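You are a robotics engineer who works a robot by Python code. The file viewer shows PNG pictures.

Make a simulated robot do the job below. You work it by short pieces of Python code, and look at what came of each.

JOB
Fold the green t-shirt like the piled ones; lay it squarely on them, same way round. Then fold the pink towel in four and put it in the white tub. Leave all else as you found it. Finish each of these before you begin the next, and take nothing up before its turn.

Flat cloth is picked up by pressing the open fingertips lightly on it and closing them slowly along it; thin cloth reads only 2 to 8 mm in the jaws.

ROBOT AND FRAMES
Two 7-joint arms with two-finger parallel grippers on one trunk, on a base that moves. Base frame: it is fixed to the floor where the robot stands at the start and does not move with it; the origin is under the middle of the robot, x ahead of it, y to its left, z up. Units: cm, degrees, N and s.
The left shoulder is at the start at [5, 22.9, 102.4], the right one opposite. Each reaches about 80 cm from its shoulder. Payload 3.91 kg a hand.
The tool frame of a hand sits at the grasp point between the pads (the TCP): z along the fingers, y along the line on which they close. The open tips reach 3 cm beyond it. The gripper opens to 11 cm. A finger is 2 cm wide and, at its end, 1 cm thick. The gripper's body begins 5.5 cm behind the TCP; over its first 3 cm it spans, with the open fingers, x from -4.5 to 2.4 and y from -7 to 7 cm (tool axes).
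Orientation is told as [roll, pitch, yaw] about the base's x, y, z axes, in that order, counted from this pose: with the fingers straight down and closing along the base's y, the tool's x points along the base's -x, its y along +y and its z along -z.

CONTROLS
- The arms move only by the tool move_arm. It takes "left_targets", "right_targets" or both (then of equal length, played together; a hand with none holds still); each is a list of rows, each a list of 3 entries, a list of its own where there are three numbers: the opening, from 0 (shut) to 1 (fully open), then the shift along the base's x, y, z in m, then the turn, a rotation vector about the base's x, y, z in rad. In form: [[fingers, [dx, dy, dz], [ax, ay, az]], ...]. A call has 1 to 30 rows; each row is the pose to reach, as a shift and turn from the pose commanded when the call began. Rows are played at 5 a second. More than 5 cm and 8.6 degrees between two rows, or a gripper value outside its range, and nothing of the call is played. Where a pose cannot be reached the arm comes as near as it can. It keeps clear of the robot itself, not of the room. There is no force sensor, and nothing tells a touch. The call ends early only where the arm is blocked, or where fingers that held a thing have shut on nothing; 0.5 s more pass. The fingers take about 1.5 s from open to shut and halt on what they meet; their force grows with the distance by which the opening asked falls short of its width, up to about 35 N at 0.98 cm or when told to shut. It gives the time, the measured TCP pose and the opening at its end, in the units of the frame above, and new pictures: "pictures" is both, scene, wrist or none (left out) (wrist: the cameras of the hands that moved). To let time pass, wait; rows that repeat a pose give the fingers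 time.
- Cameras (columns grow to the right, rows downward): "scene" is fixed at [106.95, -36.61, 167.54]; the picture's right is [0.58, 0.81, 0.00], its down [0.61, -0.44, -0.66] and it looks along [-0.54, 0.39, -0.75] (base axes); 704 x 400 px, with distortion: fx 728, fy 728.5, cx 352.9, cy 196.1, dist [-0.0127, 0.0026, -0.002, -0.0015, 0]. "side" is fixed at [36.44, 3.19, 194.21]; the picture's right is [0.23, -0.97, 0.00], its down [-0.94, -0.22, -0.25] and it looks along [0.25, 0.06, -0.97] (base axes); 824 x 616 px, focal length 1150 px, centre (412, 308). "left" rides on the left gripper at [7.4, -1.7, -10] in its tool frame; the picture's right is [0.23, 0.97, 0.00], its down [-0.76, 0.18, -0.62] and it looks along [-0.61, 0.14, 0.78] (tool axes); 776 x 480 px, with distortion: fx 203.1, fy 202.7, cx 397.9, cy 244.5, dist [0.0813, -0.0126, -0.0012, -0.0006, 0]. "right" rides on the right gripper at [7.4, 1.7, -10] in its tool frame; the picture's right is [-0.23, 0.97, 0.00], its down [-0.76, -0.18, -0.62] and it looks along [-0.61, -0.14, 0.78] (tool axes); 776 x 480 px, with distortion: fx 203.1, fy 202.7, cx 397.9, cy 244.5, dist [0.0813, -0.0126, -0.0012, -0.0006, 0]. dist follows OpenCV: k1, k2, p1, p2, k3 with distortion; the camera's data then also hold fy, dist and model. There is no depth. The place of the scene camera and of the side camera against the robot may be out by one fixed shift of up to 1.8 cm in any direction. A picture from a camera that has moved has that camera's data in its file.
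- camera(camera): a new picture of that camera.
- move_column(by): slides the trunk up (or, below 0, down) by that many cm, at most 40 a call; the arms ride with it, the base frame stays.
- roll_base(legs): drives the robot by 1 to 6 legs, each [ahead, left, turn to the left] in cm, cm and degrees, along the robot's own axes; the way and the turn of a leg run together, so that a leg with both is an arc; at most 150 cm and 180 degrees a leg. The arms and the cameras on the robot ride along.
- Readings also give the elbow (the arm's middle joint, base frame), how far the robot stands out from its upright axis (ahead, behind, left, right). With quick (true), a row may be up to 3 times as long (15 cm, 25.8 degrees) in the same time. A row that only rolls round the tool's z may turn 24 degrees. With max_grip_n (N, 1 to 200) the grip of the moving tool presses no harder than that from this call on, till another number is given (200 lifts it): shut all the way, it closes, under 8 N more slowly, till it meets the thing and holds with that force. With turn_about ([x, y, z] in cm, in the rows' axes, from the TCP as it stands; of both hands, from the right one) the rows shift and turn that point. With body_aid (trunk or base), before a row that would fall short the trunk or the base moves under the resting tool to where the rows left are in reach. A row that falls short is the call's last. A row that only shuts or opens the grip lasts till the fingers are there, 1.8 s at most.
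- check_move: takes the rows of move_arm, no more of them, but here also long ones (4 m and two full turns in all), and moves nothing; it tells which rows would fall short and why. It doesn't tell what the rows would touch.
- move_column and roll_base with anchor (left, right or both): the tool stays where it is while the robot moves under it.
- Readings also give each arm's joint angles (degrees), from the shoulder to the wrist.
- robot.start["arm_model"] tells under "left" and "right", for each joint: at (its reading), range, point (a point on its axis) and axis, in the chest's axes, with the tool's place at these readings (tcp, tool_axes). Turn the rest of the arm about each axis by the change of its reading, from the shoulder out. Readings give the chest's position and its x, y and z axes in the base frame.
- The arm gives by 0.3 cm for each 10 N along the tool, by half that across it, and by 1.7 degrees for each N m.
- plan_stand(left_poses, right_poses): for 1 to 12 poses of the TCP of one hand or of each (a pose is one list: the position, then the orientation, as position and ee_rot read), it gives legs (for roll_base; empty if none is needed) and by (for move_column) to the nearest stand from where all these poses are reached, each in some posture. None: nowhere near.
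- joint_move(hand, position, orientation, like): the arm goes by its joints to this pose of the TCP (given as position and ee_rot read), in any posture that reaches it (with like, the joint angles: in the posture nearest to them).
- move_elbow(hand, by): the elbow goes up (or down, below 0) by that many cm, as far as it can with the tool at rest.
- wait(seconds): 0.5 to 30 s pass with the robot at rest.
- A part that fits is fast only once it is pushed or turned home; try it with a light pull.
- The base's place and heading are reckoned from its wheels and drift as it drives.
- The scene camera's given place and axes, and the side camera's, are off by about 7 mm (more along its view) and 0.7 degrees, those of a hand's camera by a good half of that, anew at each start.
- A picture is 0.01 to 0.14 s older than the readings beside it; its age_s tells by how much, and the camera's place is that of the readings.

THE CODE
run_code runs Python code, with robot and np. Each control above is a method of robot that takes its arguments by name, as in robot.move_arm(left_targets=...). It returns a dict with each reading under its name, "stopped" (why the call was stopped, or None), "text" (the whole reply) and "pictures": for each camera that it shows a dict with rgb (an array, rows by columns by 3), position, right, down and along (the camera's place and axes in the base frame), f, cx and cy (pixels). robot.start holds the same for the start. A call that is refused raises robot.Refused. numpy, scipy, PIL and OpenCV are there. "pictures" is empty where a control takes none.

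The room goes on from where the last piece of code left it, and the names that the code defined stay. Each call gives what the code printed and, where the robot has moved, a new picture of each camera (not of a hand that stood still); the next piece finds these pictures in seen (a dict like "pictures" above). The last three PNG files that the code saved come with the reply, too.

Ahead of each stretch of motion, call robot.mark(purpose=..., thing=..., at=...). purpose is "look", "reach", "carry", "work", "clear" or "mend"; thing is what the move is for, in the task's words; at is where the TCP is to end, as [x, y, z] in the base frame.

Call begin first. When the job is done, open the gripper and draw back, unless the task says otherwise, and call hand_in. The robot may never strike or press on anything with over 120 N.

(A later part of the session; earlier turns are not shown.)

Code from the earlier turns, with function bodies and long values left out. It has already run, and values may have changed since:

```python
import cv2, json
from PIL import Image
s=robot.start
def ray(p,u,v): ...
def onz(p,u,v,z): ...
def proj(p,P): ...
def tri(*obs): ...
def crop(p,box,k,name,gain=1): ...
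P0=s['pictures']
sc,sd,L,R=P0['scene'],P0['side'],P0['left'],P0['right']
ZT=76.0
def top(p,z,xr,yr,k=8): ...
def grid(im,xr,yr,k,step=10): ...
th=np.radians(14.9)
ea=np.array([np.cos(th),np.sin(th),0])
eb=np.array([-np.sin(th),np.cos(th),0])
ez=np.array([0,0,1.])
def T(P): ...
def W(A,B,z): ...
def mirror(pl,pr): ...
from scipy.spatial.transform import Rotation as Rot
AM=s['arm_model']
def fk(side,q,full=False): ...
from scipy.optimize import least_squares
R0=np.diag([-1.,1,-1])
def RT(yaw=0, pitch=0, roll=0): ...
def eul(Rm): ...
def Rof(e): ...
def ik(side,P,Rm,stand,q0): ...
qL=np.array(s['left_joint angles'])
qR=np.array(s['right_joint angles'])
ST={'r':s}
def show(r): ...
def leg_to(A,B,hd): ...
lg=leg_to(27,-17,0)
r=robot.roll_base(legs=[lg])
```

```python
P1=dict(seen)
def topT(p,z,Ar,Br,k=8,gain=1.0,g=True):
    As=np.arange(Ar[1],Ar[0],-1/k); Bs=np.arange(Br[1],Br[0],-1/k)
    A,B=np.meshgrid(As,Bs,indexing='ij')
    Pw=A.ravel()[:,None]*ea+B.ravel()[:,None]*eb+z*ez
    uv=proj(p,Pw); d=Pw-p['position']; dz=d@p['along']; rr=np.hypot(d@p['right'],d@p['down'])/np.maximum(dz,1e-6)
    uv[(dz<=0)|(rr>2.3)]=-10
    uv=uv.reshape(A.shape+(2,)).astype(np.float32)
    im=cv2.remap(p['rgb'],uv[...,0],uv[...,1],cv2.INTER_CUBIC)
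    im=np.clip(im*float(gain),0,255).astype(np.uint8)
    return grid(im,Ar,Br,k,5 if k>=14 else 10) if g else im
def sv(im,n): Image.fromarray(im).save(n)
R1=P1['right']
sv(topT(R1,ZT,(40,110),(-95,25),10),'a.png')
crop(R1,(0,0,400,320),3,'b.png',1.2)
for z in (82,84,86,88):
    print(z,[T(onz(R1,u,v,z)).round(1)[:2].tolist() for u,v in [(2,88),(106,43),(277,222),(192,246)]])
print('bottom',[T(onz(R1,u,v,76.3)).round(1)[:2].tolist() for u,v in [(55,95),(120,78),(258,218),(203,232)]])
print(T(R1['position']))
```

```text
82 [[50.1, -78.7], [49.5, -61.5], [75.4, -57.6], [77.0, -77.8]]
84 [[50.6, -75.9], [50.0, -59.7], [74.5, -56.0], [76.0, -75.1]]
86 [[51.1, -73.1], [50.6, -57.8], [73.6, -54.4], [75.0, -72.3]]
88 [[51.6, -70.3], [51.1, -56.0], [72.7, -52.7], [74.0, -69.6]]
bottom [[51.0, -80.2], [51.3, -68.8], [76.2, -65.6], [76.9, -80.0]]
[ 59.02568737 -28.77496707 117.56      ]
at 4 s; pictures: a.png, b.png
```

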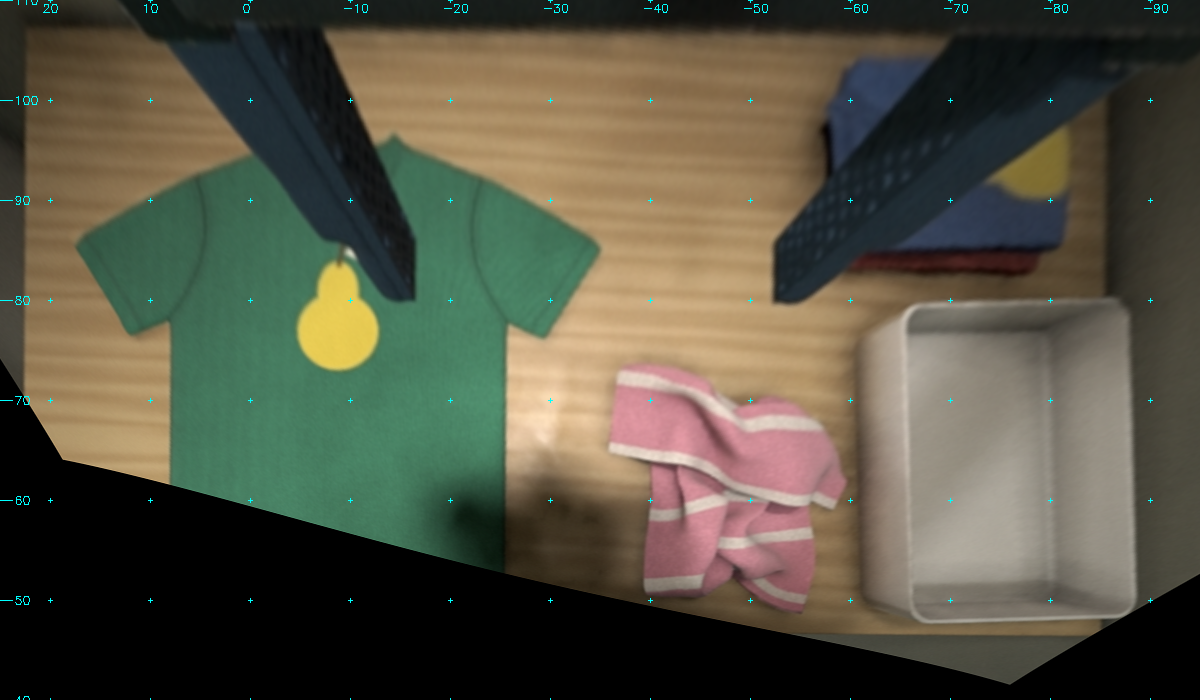

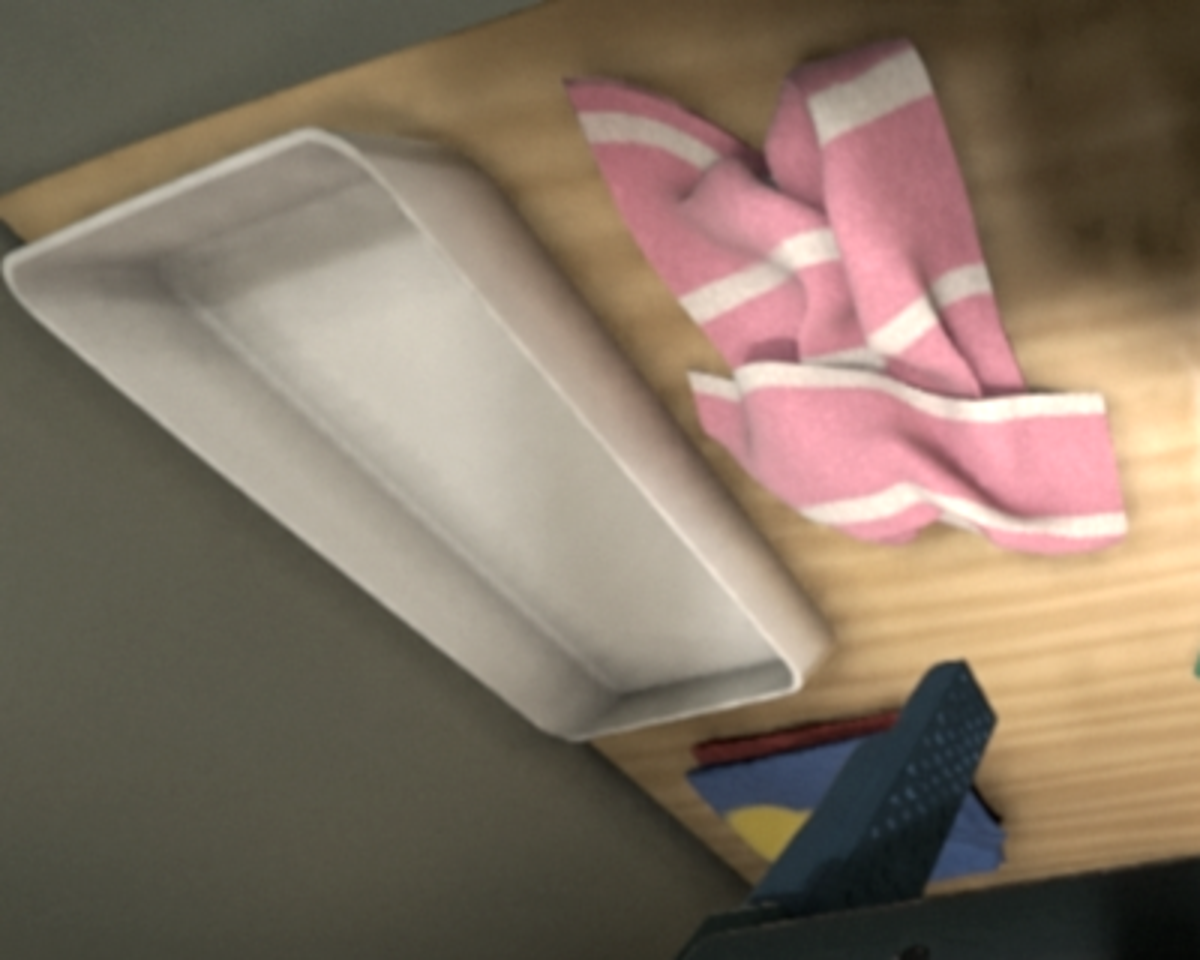

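```python
from scipy.spatial.transform import Slerp
CMD={}
def sync(r=None,sides=('left','right')):
    r=r or ST['r']
    for k in sides:
        o=CMD[k][2] if k in CMD else 1.0
        CMD[k]=(T(r[k+'_position']),Rof(r[k+'_ee_rot']),o)
sync()
def pose(A,B,z,Rm,o): return (np.array([A,B,z],float),Rm,o)
def lerp(p,q,t):
    d=Rot.from_matrix(q[1]@p[1].T).as_rotvec()
    return (p[0]+(q[0]-p[0])*t,Rot.from_rotvec(d*t).as_matrix()@p[1],p[2]+(q[2]-p[2])*t)
def need(p,q,step,astep=8.0):
    return max(1,int(np.ceil(max(np.linalg.norm(q[0]-p[0])/step,np.degrees(Rot.from_matrix(q[1]@p[1].T).magnitude())/astep)-1e-6)))
def build(left=None,right=None,step=4.0,ns=None,start=None):
    w={k:v for k,v in(('left',left),('right',right)) if v is not None}
    cur={k:(start or CMD)[k] for k in w}; out={k:[] for k in w}
    m=len(next(iter(w.values())))
    for i in range(m):
        st=step[i] if isinstance(step,(list,tuple)) else step
        n=max(need(cur[k],w[k][i],st) for k in w)
        if ns and ns[i]: n=max(n,ns[i])
        for k in w:
            out[k]+= [lerp(cur[k],w[k][i],(j+1)/n) for j in range(n)]; cur[k]=w[k][i]
    return out
def rows(k,ps):
    c=CMD[k]; o=[]
    for p in ps:
        d=p[0]-c[0]
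        o.append([float(np.clip(p[2],0,1)),(W(*d)/100).round(5).tolist(),Rot.from_matrix(p[1]@c[1].T).as_rotvec().round(5).tolist()])
    return o
def check(tr):
    n=len(next(iter(tr.values()))); idx=np.unique(np.linspace(0,n-1,min(n,30)).round().astype(int))
    r=robot.check_move(**{k+'_targets':rows(k,[v[i] for i in idx]) for k,v in tr.items()}); print(n,'rows;',r['text'])
def play(tr,pictures=None,quiet=False,**kw):
    n=len(next(iter(tr.values())))
    for a in range(0,n,30):
        args={k+'_targets':rows(k,v[a:a+30]) for k,v in tr.items()}
        if pictures and a+30>=n: args['pictures']=pictures
        r=robot.move_arm(**args,**kw); ST['r']=r
        for k,v in tr.items(): CMD[k]=v[a:a+30][-1]
        err={k:(T(r[k+'_position'])-CMD[k][0]).round(2).tolist() for k in tr}
        if r['stopped'] or max(np.linalg.norm(e) for e in err.values())>1.5:
            print('STOP',r['text'],err); 
            for k in tr: CMD[k]=(T(r[k+'_position']),Rof(r[k+'_ee_rot']),CMD[k][2])
            raise RuntimeError('stopped')
    if not quiet: show(r); print('err',err)
    return r
def RY(yaw=0,pitch=0,spin=0):
    # fingers tipped by pitch toward the heading yaw (table axes); spin about the fingers
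    return Rot.from_euler('z',th+np.radians(yaw)).as_matrix()@Rot.from_euler('y',-pitch,degrees=True).as_matrix()@Rot.from_euler('z',spin,degrees=True).as_matrix()@R0
def mark(pu,thing,p): robot.mark(purpose=pu,thing=thing,at=W(*p).round(1).tolist())
tr=build(right=[pose(85,-60,96,RY(-40,36),1)])
check(tr)
mark('look','piled t-shirts',(85,-60,96))
r=play(tr,'wrist'); P2=r['pictures']['right']
sv(topT(P2,79,(72,110),(-90,-45),22,1.3),'a.png')
crop(P2,(220,20,600,300),3.2,'b.png',1.3)
```

```text
10 rows; every row is in reach
left T [ 77.   16.2 110.7] rot [-0.2, -0.3, 15.2] open 10.99 q [124.0, 49.6, -112.1, 81.3, 110.5, -97.4, 29.1] el [ 50.  29. 125.]
right T [ 85. -60.  96.] rot [0.1, -36.1, -25.0] open 10.99 q [97.8, 59.6, -104.8, 88.3, -121.1, 70.6, -103.5] el [ 49. -65. 115.]
t 6.9 base [ 27.1 -16.7] -0.1 chest z 113.46 stopped None
err {'right': [0.03, -0.0, 0.0]}
at 7 s; pictures: scene, right, side, a.png, b.png
```

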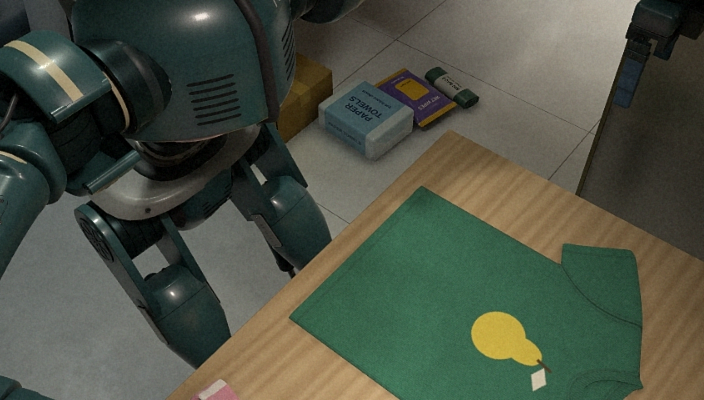

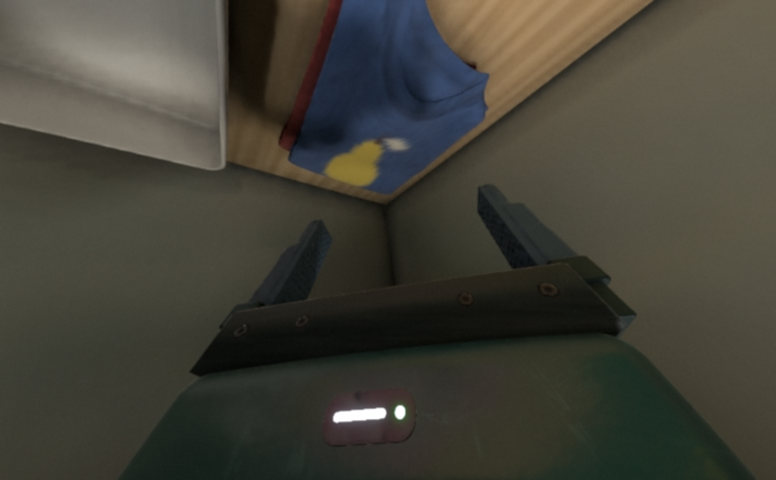

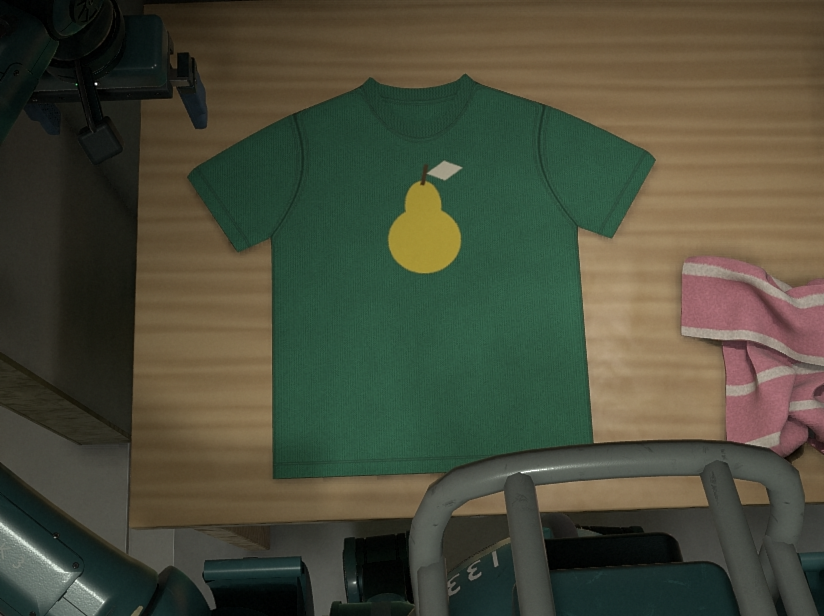

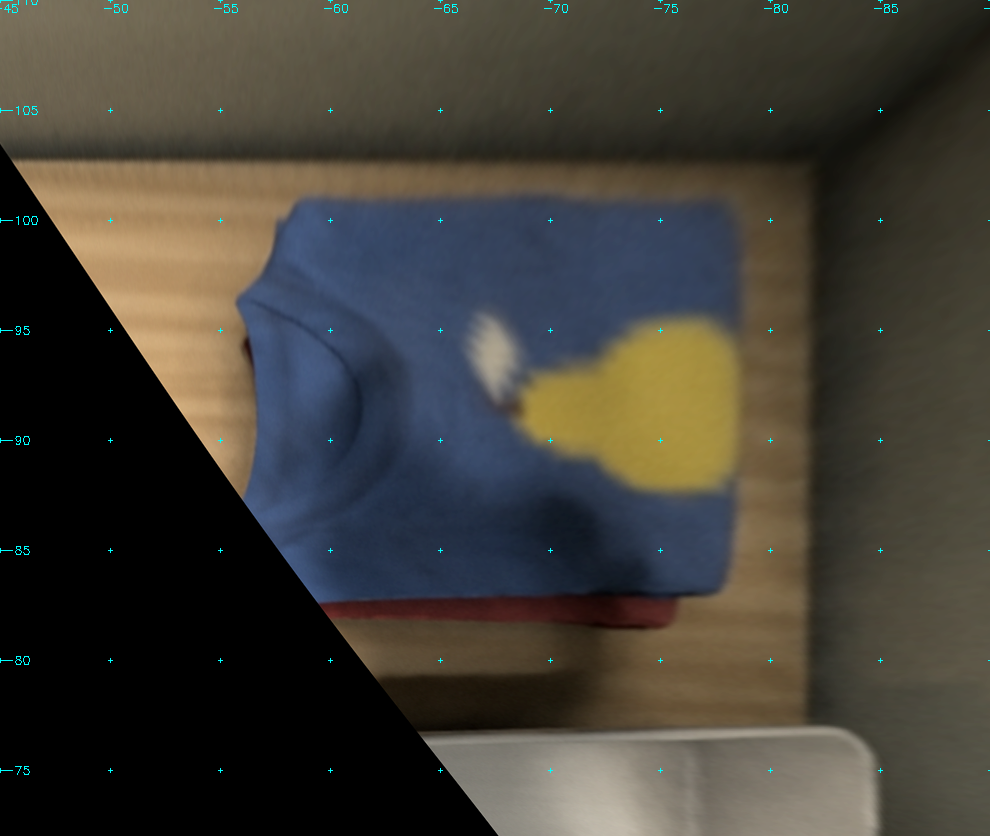

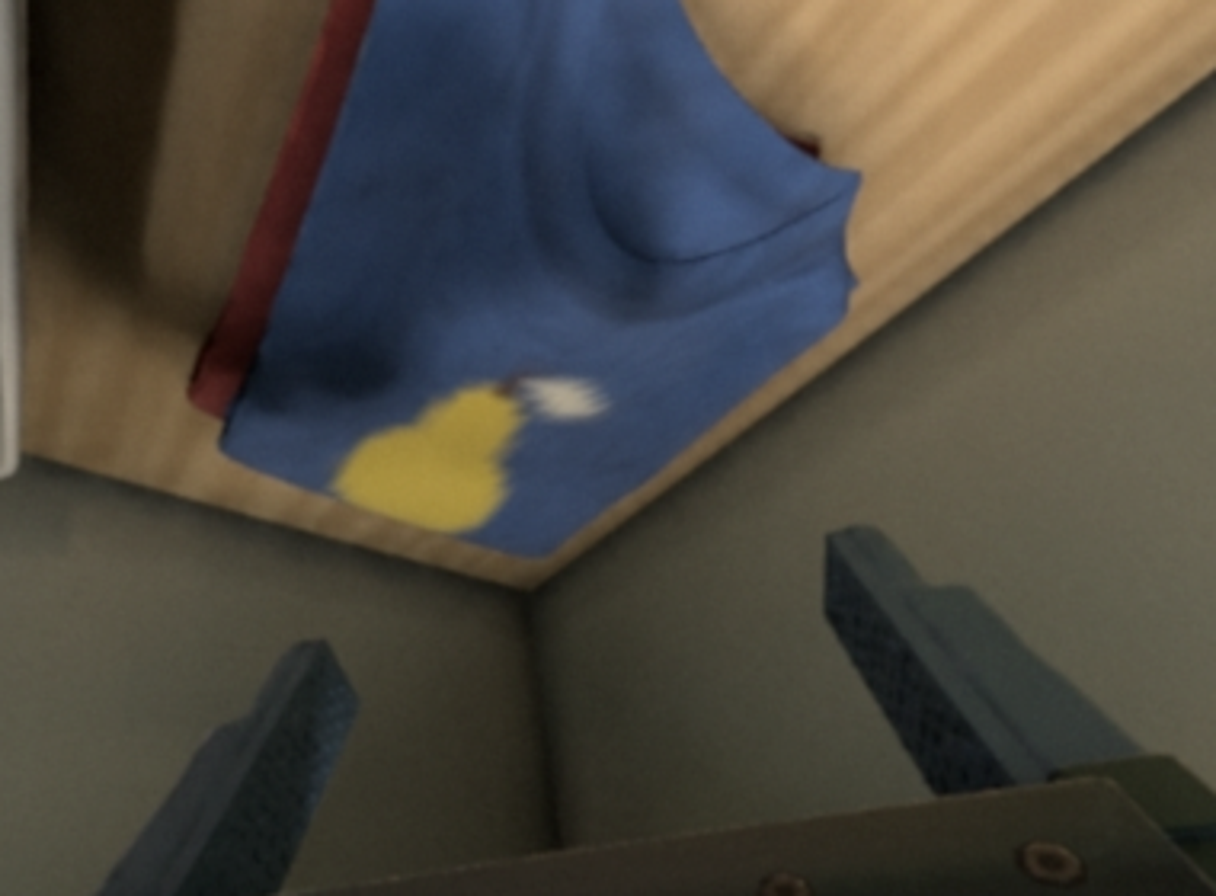

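```python
P2all=dict(seen)
def sheet(items,name,k=8,h=14,cols=6,gain=1.4):
    tiles=[]
    for lab,p,u,v in items:
        M=np.array([[k,0,k*(h-u)],[0,k,k*(h-v)]],float)
        t=cv2.warpAffine(p['rgb'],M,(2*h*k,2*h*k),flags=cv2.INTER_CUBIC); t=np.clip(t*float(gain),0,255).astype(np.uint8)
        cv2.drawMarker(t,(h*k,h*k),(255,0,0),cv2.MARKER_CROSS,10,1); cv2.putText(t,lab,(2,12),0,0.45,(255,255,0),1); cv2.rectangle(t,(0,0),(2*h*k-1,2*h*k-1),(0,0,0),1); tiles.append(t)
    while len(tiles)%cols: tiles.append(np.zeros_like(tiles[0]))
    sv(np.vstack([np.hstack(tiles[i:i+cols]) for i in range(0,len(tiles),cols)]),name)
CAM=dict(sd=P0['side'],sc=P0['scene'],L0=P0['left'],R0=P0['right'],L1=P1['left'],R1=P1['right'],R2=P2)
OBS=[('hemL','sd',273,478),('hemR','sd',595,466),('pitL','sd',272,237),('pitR','sd',579,228),('sLi','sd',240,252),('sLo','sd',187,177),('sRi','sd',612,238),('sRo','sd',655,158),('nkL','sd',370,77),('nkR','sd',466,73),('tNL','sd',130,527),('tFL','sd',145,4),
('hemL','sc',421,186),('hemR','sc',290,318),('pitL','sc',562,264),('sLi','sc',563,244),('sLo','sc',633,251),('nkL','sc',643,389),('tNL','sc',450,129),
('hemL','L0',314,91),('hemR','L0',37,90),('sLi','L0',371,242),('sLo','L0',397,272),('sRi','L0',161,249),('tNL','L0',433,35),
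('hemL','R0',680,143),('hemR','R0',433,241),('sLi','R0',675,260),('sLo','R0',702,280),('tFL','R0',709,325),
('sRi','L1',76,17),('sRo','L1',72,82),('nkR','L1',243,182),('sLi','L1',375,111),('sLo','L1',394,170),('tFL','L1',398,247),
('sRi','R1',414,183),('sRo','R1',398,224),('pitR','R1',432,186),('nkR','R1',487,244),('sLi','R1',662,125),('sLo','R1',670,169),('tFL','R1',645,251),('tFR','R2',387,204)]
sheet([(a+' '+c,CAM[c],u,v) for a,c,u,v in OBS[:24]],'a.png',k=8,h=12)
sheet([(a+' '+c,CAM[c],u,v) for a,c,u,v in OBS[24:]],'b.png',k=8,h=12)
def tips(r,k,o=None):
    P=np.array(r[k+'_position']); Rm=Rof(r[k+'_ee_rot']); o=r[k+'_opening'] if o is None else o
    return [P+Rm@np.array([0,sg*(o/2+0.5),3]) for sg in(1,-1)]
r1={'left_position':[70.25,35.47,110.65],'left_ee_rot':[-0.2,-0.3,15.2],'left_opening':10.99,'right_position':[72.01,-12.45,107.5],'right_ee_rot':[0,-0.1,14.6],'right_opening':10.99}
it=[]
for nm,rr,PP in(('0',s,P0),('1',r1,P1)):
    for k in('left','right'):
        for j,X in enumerate(tips(rr,k)):
            for c in('side','scene'):
                u,v=proj(PP[c],X)[0]; H,Wd=PP[c]['rgb'].shape[:2]
                if 0<u<Wd and 0<v<H: it.append((f'{nm}{k[0]}{j}{c} {u:.0f},{v:.0f}',PP[c],u,v))
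sheet(it,'c.png',k=4,h=30,cols=5,gain=2.2)
```

```text
at 7 s; pictures: a.png, b.png, c.png
```

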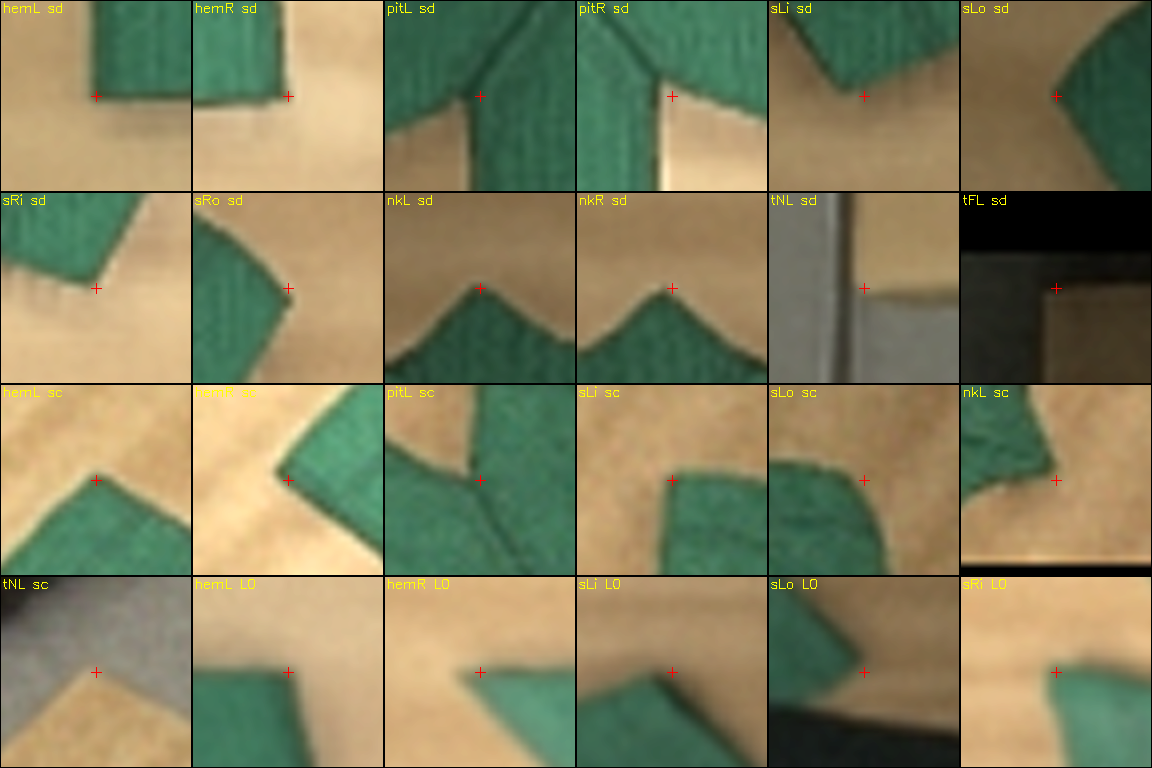

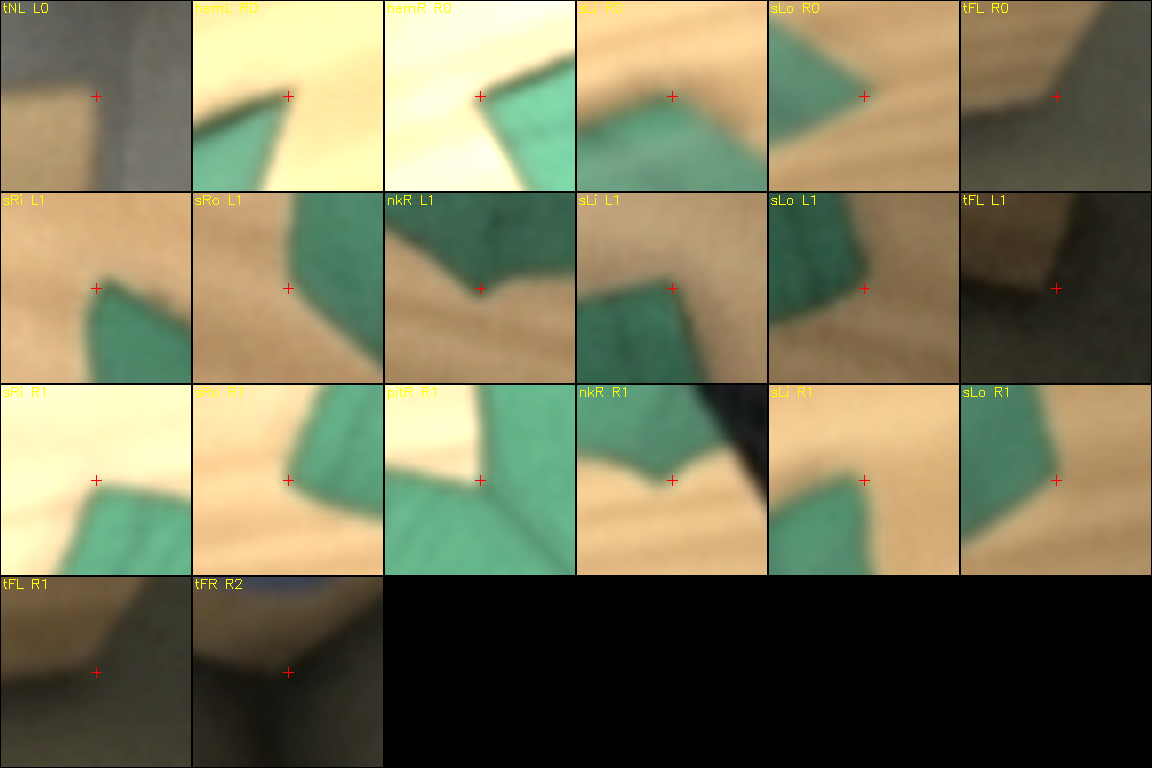

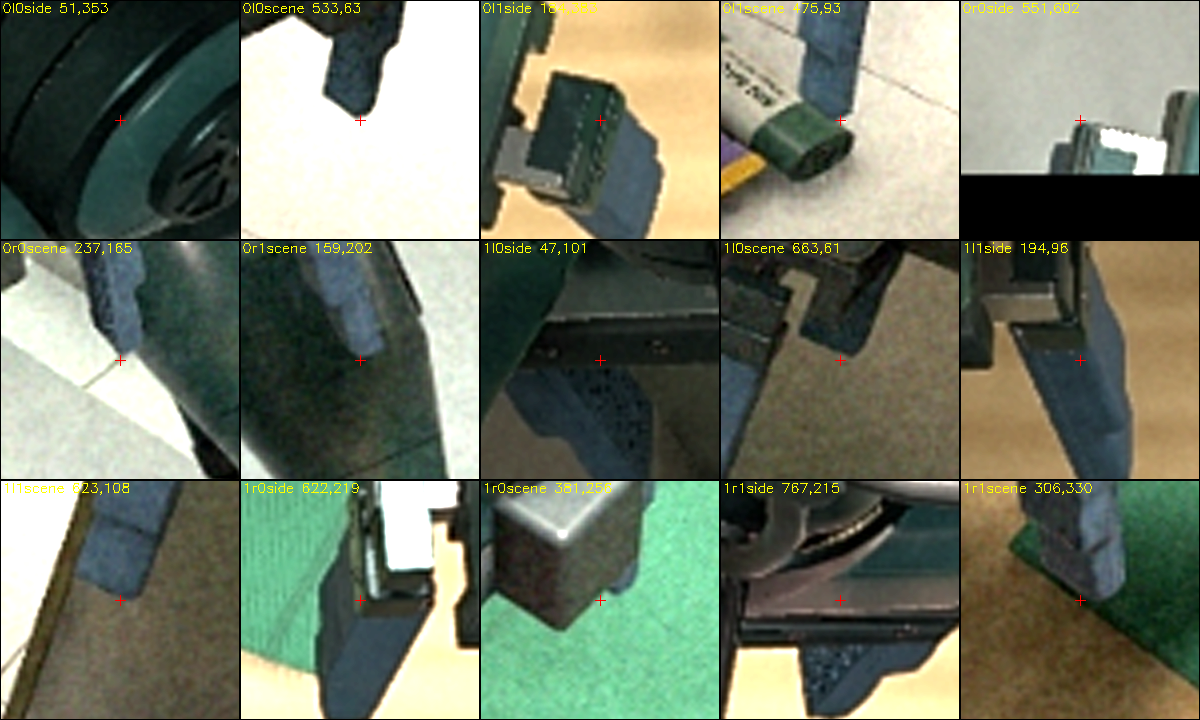

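```python
OBS=[('hemL','sd',272.2,478.3),('hemR','sd',594.6,466.5),('pitL','sd',270.2,237),('pitR','sd',577.5,225.8),('sLi','sd',237.5,251.6),('sLo','sd',187,176.5),('sRi','sd',611.5,237.6),('sRo','sd',655.5,159.3),('nkL','sd',370,76.3),('nkR','sd',465,73),('tNL','sd',128.8,528),('tFL','sd',143.3,3.8),
('hemL','sc',421.2,185.4),('hemR','sc',288.3,317),('pitL','sc',560.6,263.4),('sLi','sc',562.2,243),('nkL','sc',643,387.6),('tNL','sc',449.3,128.5),
('hemL','L0',314.5,90.5),('hemR','L0',34.5,90),('sLi','L0',369,242.2),('sLo','L0',397,270.3),('sRi','L0',160,248.5),('tNL','L0',433.3,33.6),
('hemL','R0',680.7,142),('hemR','R0',432.5,241),('sLi','R0',675.5,259.3),('sLo','R0',703,279.3),('tFL','R0',707.5,325.2),
('sRi','L1',76.3,15.3),('nkR','L1',243,183),('sLi','L1',375,109.8),('sLo','L1',394.4,168.8),('tFL','L1',396,247.5),
('sRi','R1',413.7,183.5),('sRo','R1',397.6,224),('pitR','R1',432.3,186.8),('nkR','R1',485.3,245),('sLi','R1',661.3,123.8),('sLo','R1',670.4,168),('tFL','R1',644.5,250.3)]
def tp(r,k,j,x=0): return np.array(r[k+'_position'])+Rof(r[k+'_ee_rot'])@np.array([x,(1,-1)[j]*5.9,3])
KN=[('sd',1,tp(r1,'right',0,.9),618,249.5),('sd',1,tp(r1,'right',1,.9),765,244.5),('sd',1,tp(r1,'left',1,.9),201,128.5),('sd',1,tp(r1,'left',0,.9),54,135),('sd',0,tp(s,'left',1,.9),193,415.5),
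('sc',0,tp(s,'left',0),531,60),('sc',0,tp(s,'left',1),472,91),('sc',0,tp(s,'right',0),237,162),('sc',0,tp(s,'right',1),160,198.5),('sc',1,tp(r1,'left',0),657,57),('sc',1,tp(r1,'left',1),620,104),('sc',1,tp(r1,'right',1),310,327)]
names=sorted({o[0] for o in OBS})
def adj(p,c):
    Rm=np.stack([p['right'],p['down'],p['along']],1); U,_,Vt=np.linalg.svd(Rm); Rm=U@Vt; q=dict(p); q['position']=np.array(p['position'])+Rm@c[:3]
    R2=Rm@Rot.from_rotvec(np.radians(c[3:6])).as_matrix(); q['right'],q['down'],q['along']=R2.T; return q
def drift(p,d):
    Rz=Rot.from_euler('z',d[2],degrees=True).as_matrix(); q=dict(p)
    for k in('right','down','along'): q[k]=Rz@p[k]
    q['position']=Rz@p['position']+np.array([d[0],d[1],0]); return q
def unpack(x): return dict(sd=x[0:6],sc=x[6:12],L=x[12:18],R=x[18:24]),x[24:27],x[27],x[28:].reshape(-1,2)
def res(x):
    C,d,z,pts=unpack(x); out=[]
    cams={k:adj(v,C[k if k in C else k[0]]) for k,v in CAM.items()}
    for k in('L0','R0'): cams[k]=drift(cams[k],d)
    for n,c,u,v in OBS:
        P=np.r_[pts[names.index(n)],z+(0 if n[0]=='t' else 0.25)]; out+=list((proj(cams[c],P)[0]-[u,v])/0.8)
    for c,w,P,u,v in KN:
        if w==0: P=Rot.from_euler('z',d[2],degrees=True).apply(P)+[d[0],d[1],0]
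        out+=list((proj(cams[c],P)[0]-[u,v])/(3.5 if c=='sd' else 2.5))
    for k in('sd','sc'): out+=list(C[k][:3]/1.2)+list(C[k][3:]/0.6)
    for k in('L','R'): out+=list(C[k][:3]/0.35)+list(C[k][3:]/0.4)
    out+=list(d/np.array([.4,.4,.4])); return np.array(out)
x0=np.r_[np.zeros(27),76,np.array([onz(sd,*[o for o in OBS if o[0]==n][0][2:],76)[:2] for n in names]).ravel()]
so=least_squares(res,x0); CC,d,z,pts=unpack(so.x); print(so.cost,z,d.round(2)); print({k:v.round(2) for k,v in CC.items()})
print('sig z',np.sqrt(np.linalg.inv(so.jac.T@so.jac)[27,27]))
for n,p in zip(names,pts): print(n,T(np.r_[p,z]).round(1))
def cal(p,k): return adj(p,CC[{'side':'sd','scene':'sc','left':'L','right':'R'}[k]])
r1c,r2c,l0c=cal(P1['right'],'right'),cal(P2,'right'),drift(cal(P0['left'],'left'),d)
for n,o in dict(blueNearFold=[(r1c,229,257.5),(r2c,288.5,160)],redNear=[(r1c,231,249),(r2c,279,143)],pear=[(r2c,381,144),(l0c,25,317)],tubFR=[(r1c,192,246),(r2c,223,168)],nkFar=[(r2c,489,73),(l0c,104,323)]).items():
    X,e=tri(*o); print(n,T(X).round(1),e)
print('tFR',T(onz(r2c,386,204,z)))
```

```text
21.983256365617912 76.10991367143167 [-0.43  0.08 -0.27]
{'sd': array([-0.28, -0.94, -1.7 ,  0.34,  0.02,  0.23]), 'sc': array([ 0.21,  0.06, -0.97, -0.19, -0.16,  0.43]), 'L': array([-0.08,  0.33, -0.15, -0.34,  0.24,  0.36]), 'R': array([ 0.04, -0.23, -0.44, -0.05,  0.1 , -0.48])}
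sig z 0.22895959956023837
hemL [50.7  8.  76.1]
hemR [ 50.8 -25.4  76.1]
nkL [96.  -3.3 76.1]
nkR [ 96.  -14.1  76.1]
pitL [77.1  8.2 76.1]
pitR [ 77.2 -25.6  76.1]
sLi [75.5 11.8 76.1]
sLo [84.5 17.4 76.1]
sRi [ 75.6 -29.3  76.1]
sRo [ 84.7 -34.9  76.1]
tFL [106.3  22.8  76.1]
tNL [46.2 22.8 76.1]
blueNearFold [ 82.2 -74.4  81.3] [0.01, 0.01]
redNear [ 81.3 -74.6  79.2] [0.02, 0.02]
pear [ 91.8 -67.6  79.5] [0.4, 0.4]
tubFR [ 76.6 -76.7  83.2] [0.05, 0.05]
nkFar [ 96.5 -55.3  78.7] [0.38, 0.38]
tFR [105.91317866 -85.52450477  76.10991367]
at 7 s; pictures: none, as the robot has not moved
```

```python
ZT=76.1
BF=0.3
gl=lambda z,o=0.5: pose(90.3,BF,z,RT(0,10),o)
gr=lambda z,o=0.5: pose(53.6,BF,z,RT(0,0),o)
def bez(p0,p1,c,n,ease=True):
    out=[]
    for j in range(1,n+1):
        t=j/n
        if ease: t=0.5*t+0.5*(t*t*(3-2*t))
        q=lerp(p0,p1,t); out.append(((1-t)**2*p0[0]+2*t*(1-t)*np.array(c,float)+t*t*p1[0],q[1],q[2]))
    return out
def mx(k,ps):
    ps=[CMD[k]]+ps; return round(max(np.linalg.norm(b[0]-a[0]) for a,b in zip(ps,ps[1:])),2),round(max(np.degrees(Rot.from_matrix(b[1]@a[1].T).magnitude()) for a,b in zip(ps,ps[1:])),1)
tr=dict(left=bez(CMD['left'],gl(81.5),(88,2,98),20),right=bez(CMD['right'],gr(81.5),(57,-12,96),20))
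print(mx('left',tr['left']),mx('right',tr['right']))
# look ahead: the whole first fold
fut=dict(left=tr['left']+[gl(79),pose(90.3,BF,114,RT(0,18),0),pose(90.3,BF-18,95,RT(0,18),0),pose(90.3,BF,80,RT(0,15,-40),0)],right=tr['right']+[gr(79),gr(114),pose(53.6,BF-18,95,RT(),0),pose(53.6,BF,80,RT(0,0,-40),0)])
check(fut)
```

```text
(np.float64(2.28), np.float64(0.6)) (np.float64(5.02), np.float64(3.3))
24 rows; right hand would fall short: row 24 (row 24: joint 2, 6 at its end (1 is at the shoulder); short by 6.4 cm and 11.0 degrees; no clear posture reaches the last pose from here; it does with the base 0.0 cm ahead and 10.0 to the left; it does with the tool turned by [29.0, 8.0, 0.0] degrees about the base axes; with body_aid the robot looks for a place from which the rows are in reach)
at 7 s; pictures: scene, side
```

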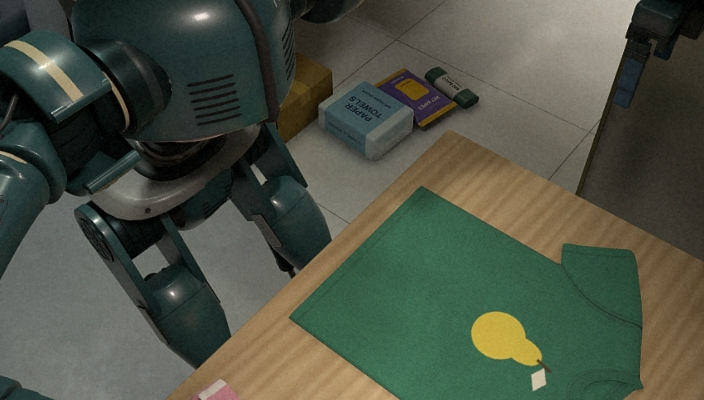

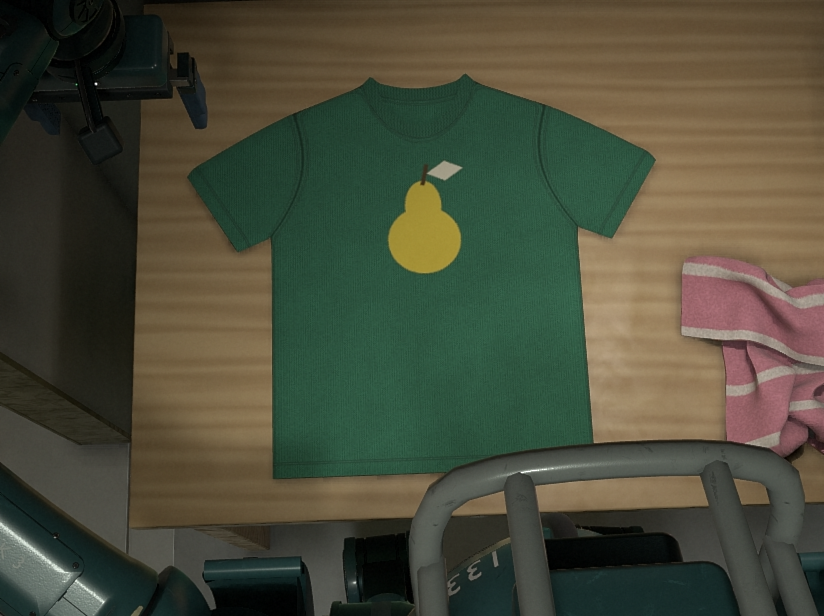

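```python
def tip(A,B,z,Rm,o): return (np.array([A,B,z],float)-3*T(Rm[:,2]),Rm,o)
tr=dict(left=bez(CMD['left'],gl(81.5),(88,2,98),22),right=bez(CMD['right'],gr(81.5),(57,-12,96),22))
def both(B,z,roll,pl,o=0,AL=90.8,AR=53.6): return tip(AL,B,z,RT(0,pl,roll),o),tip(AR,B,z,RT(0,0,roll),o)
seq=[both(0.3,76,0,10),both(-5,93,0,14),both(-10,110,0,18),both(-19,100,-12,20),both(-28,91,-25,20),both(-20,84,-30,18),both(-13,77.5,-35,15)]
fut=dict(left=tr['left']+[p[0] for p in seq],right=tr['right']+[p[1] for p in seq])
check(fut)
print(mx('left',tr['left']),mx('right',tr['right']))
```

```text
29 rows; every row is in reach
(np.float64(2.07), np.float64(0.6)) (np.float64(4.58), np.float64(3.0))
at 7 s; pictures: scene, side
```

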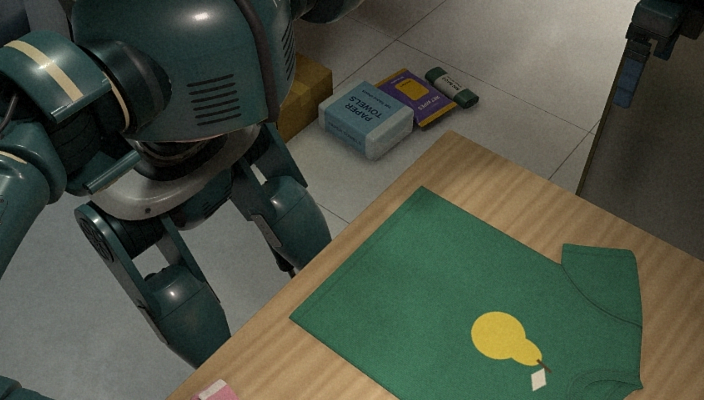

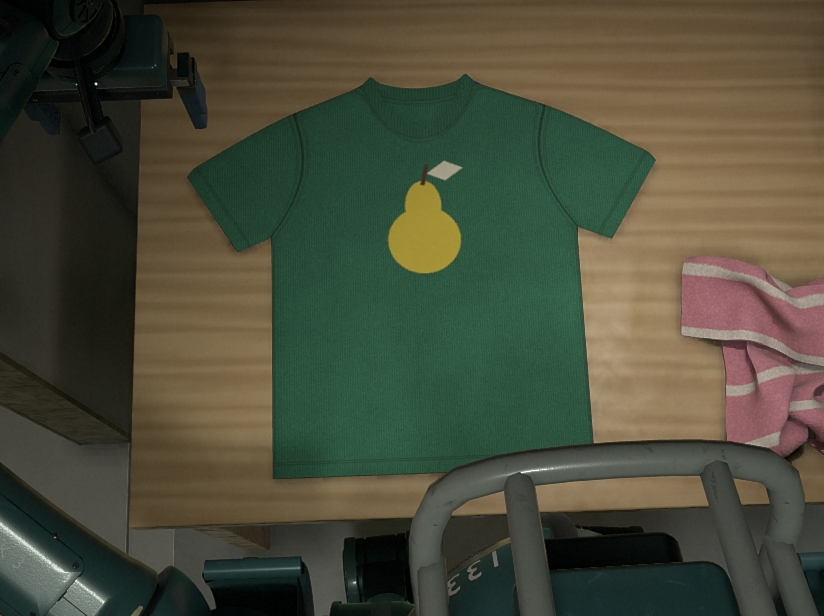

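```python
mark('reach','green t-shirt',(53.6,BF,79))
r=play(tr,'both')
def over(p,pts,name=None,k=1,box=None,gain=1.3):
    im=np.clip(p['rgb']*float(gain),0,255).astype(np.uint8); box=box or (0,0,im.shape[1],im.shape[0])
    im=cv2.resize(im[box[1]:box[3],box[0]:box[2]],None,fx=k,fy=k,interpolation=cv2.INTER_CUBIC)
    for P in pts:
        u,v=proj(p,W(*P))[0]; cv2.drawMarker(im,(int((u-box[0]+.5)*k),int((v-box[1]+.5)*k)),(255,0,0),cv2.MARKER_CROSS,9,1)
    if name: sv(im,name)
    return im
pp=r['pictures']
ref=[(50.7,8,76.3),(50.8,-25.4,76.3),(96,-3.3,76.3),(96,-14.1,76.3),(77.1,8.2,76.3),(84.5,17.4,76.3),(75.5,11.8,76.3),(46.2,22.8,76.1),(53.6,BF,76.3),(90.8,BF,76.3)]
over(cal(pp['left'],'left'),ref,'a.png',1.6,(0,0,776,340)); over(cal(pp['right'],'right'),ref,'b.png',1.6,(0,0,776,340))
```

```text
left T [90.3  0.2 81.5] rot [-0.2, -9.9, 15.0] open 5.49 q [86.4, 15.9, -114.3, 49.3, 98.7, -60.2, 33.8] el [ 62.  13. 111.]
right T [53.6  0.3 81.5] rot [-0.1, -0.2, 14.8] open 5.67 q [74.8, -16.4, -102.2, 87.1, -104.5, 81.9, -73.5] el [ 60. -29. 105.]
t 11.8 base [ 27.1 -16.7] -0.1 chest z 113.37 stopped None
err {'left': [0.05, -0.06, 0.01], 'right': [-0.04, 0.01, 0.0]}
at 12 s; pictures: scene, right, left, side, a.png, b.png
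```

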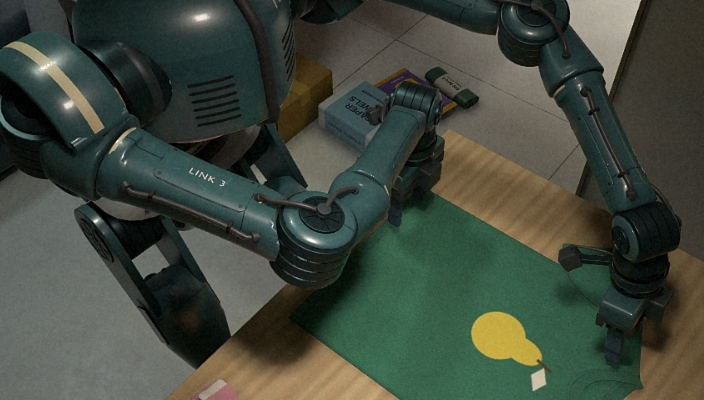

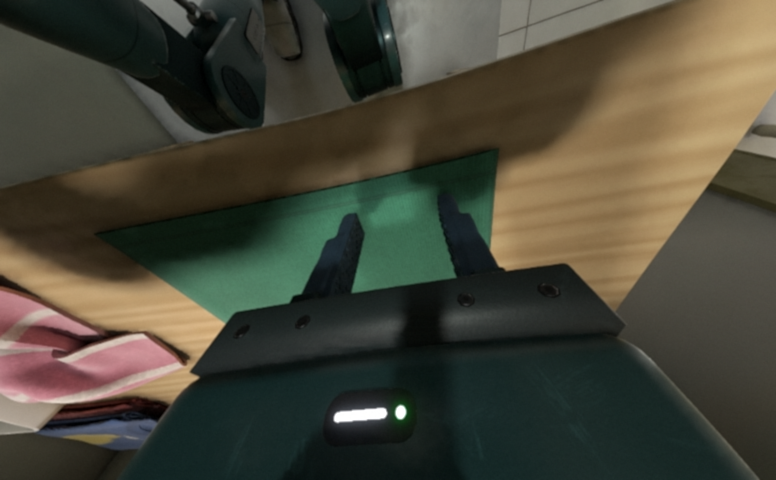

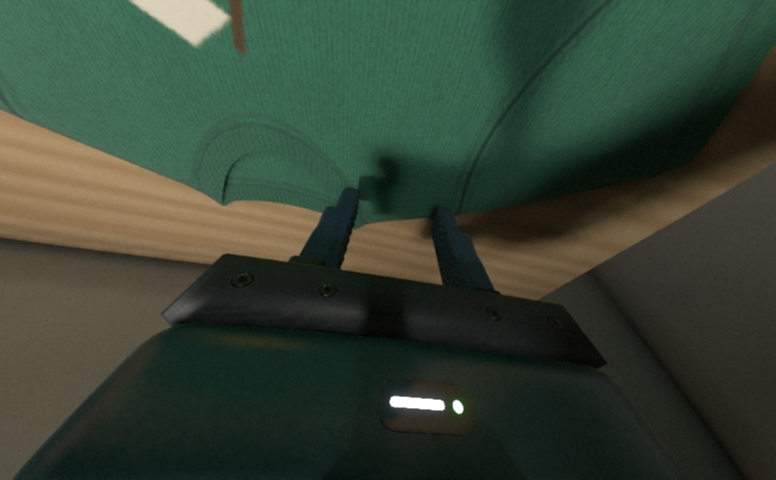

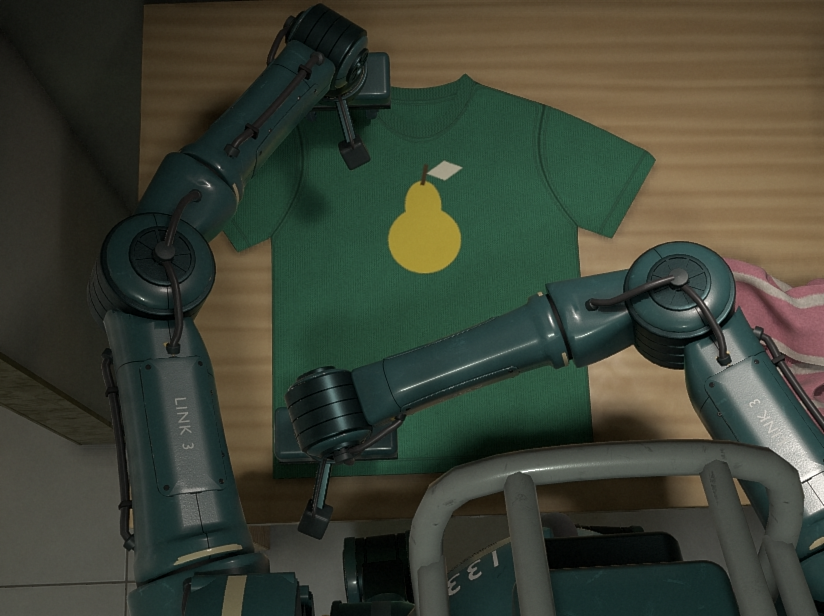

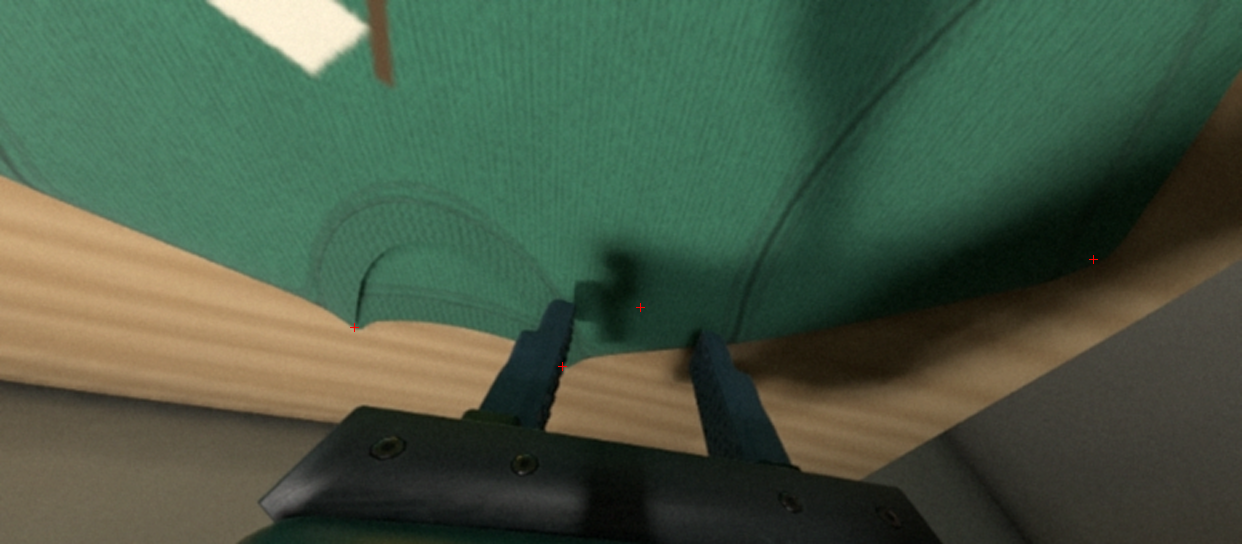

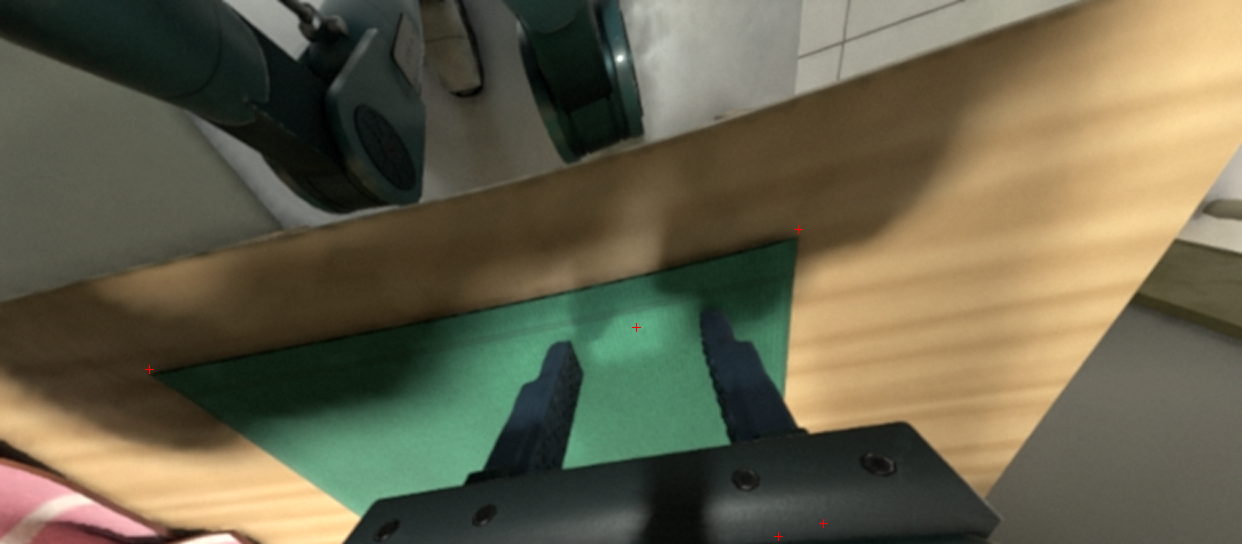

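```python
P3=r['pictures']
tr=build(left=[tip(90.4,BF,76.1,RT(0,10),.5)],right=[tip(53.8,BF,76.0,RT(),.5)],ns=[5])
r=play(tr)
```

```text
left T [90.   0.3 79.4] rot [-0.2, -10.2, 15.0] open 5.49 q [84.9, 15.3, -116.6, 48.7, 99.5, -57.3, 34.1] el [ 62.  13. 110.]
right T [53.8  0.3 79.2] rot [0.0, -0.3, 14.8] open 5.46 q [72.7, -16.7, -104.6, 84.8, -106.1, 79.5, -74.6] el [ 60. -28. 104.]
t 13.3 base [ 27.1 -16.7] -0.1 chest z 113.36 stopped None
err {'left': [0.1, 0.01, 0.32], 'right': [-0.02, 0.04, 0.2]}
at 13 s; pictures: scene, right, left, side
```

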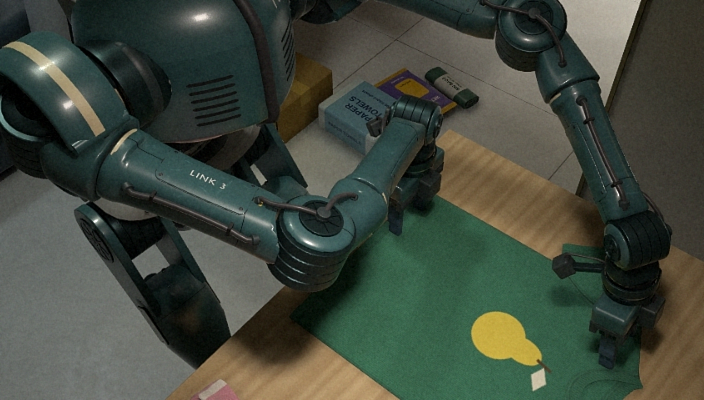

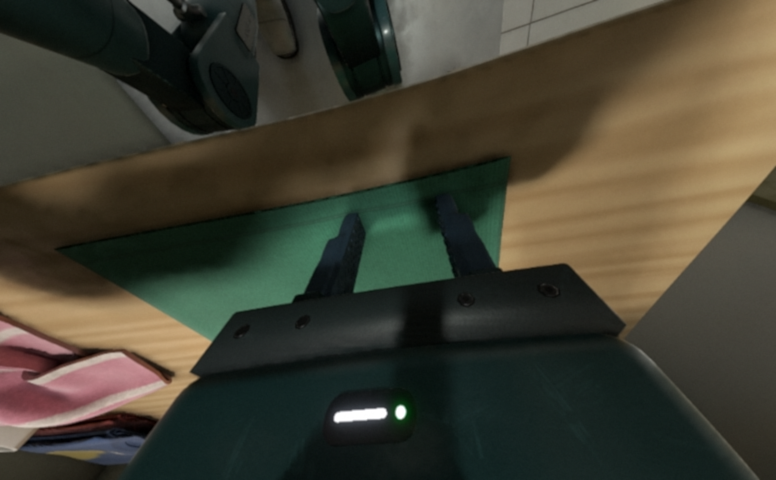

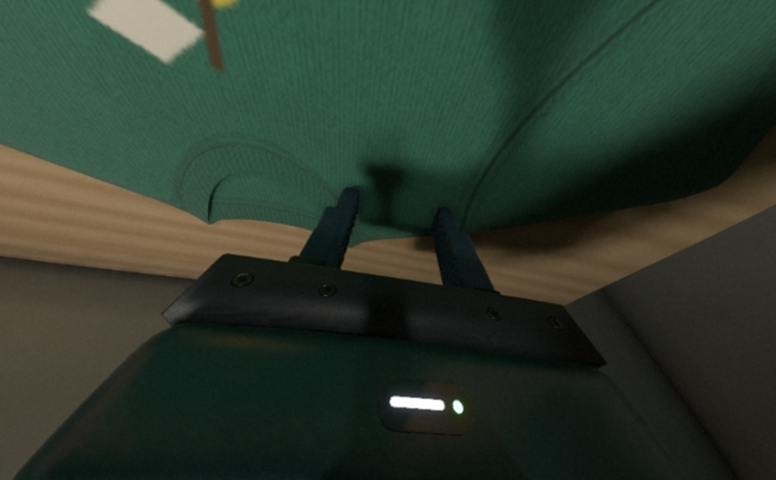

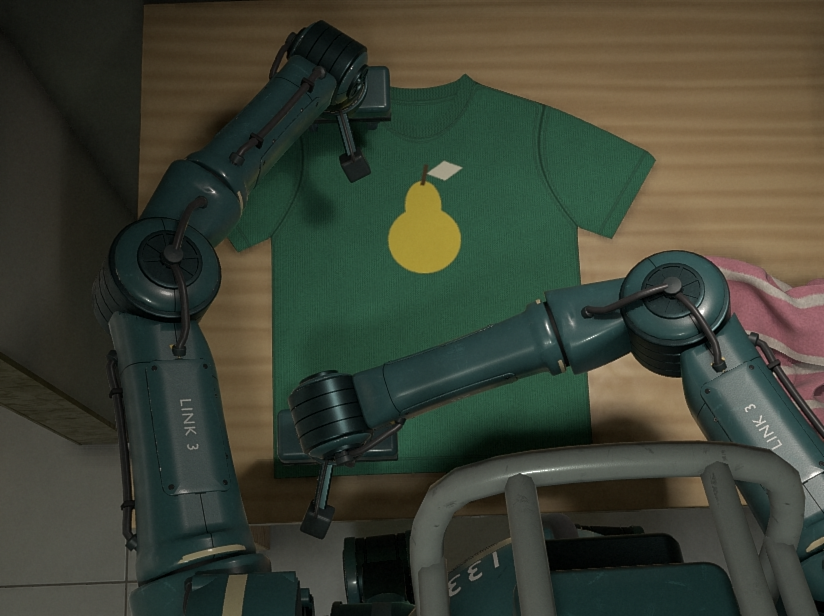

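```python
def grip(c,o): return (c[0],c[1],o)
mark('work','green t-shirt',(53.8,BF,79))
tr=build(left=[grip(CMD['left'],0)],right=[grip(CMD['right'],0)],ns=[10])
r=play(tr,'wrist')
crop(r['pictures']['left'],(250,90,560,300),3.5,'a.png',1.8);crop(r['pictures']['right'],(250,90,560,300),3.5,'b.png',1.8)
```

```text
left T [89.9  0.2 79.4] rot [-0.1, -10.4, 15.1] open 0.42 q [84.8, 15.5, -116.2, 49.0, 98.7, -57.4, 34.7] el [ 62.  13. 110.]
right T [53.8  0.4 79.2] rot [0.0, 0.1, 15.0] open 0.38 q [72.7, -16.7, -104.5, 84.5, -105.7, 79.4, -75.2] el [ 60. -28. 104.]
t 22.7 base [ 27.1 -16.7] -0.1 chest z 113.35 stopped None
err {'left': [0.05, -0.05, 0.34], 'right': [0.02, 0.08, 0.22]}
at 23 s; pictures: scene, right, left, side, a.png, b.png
```

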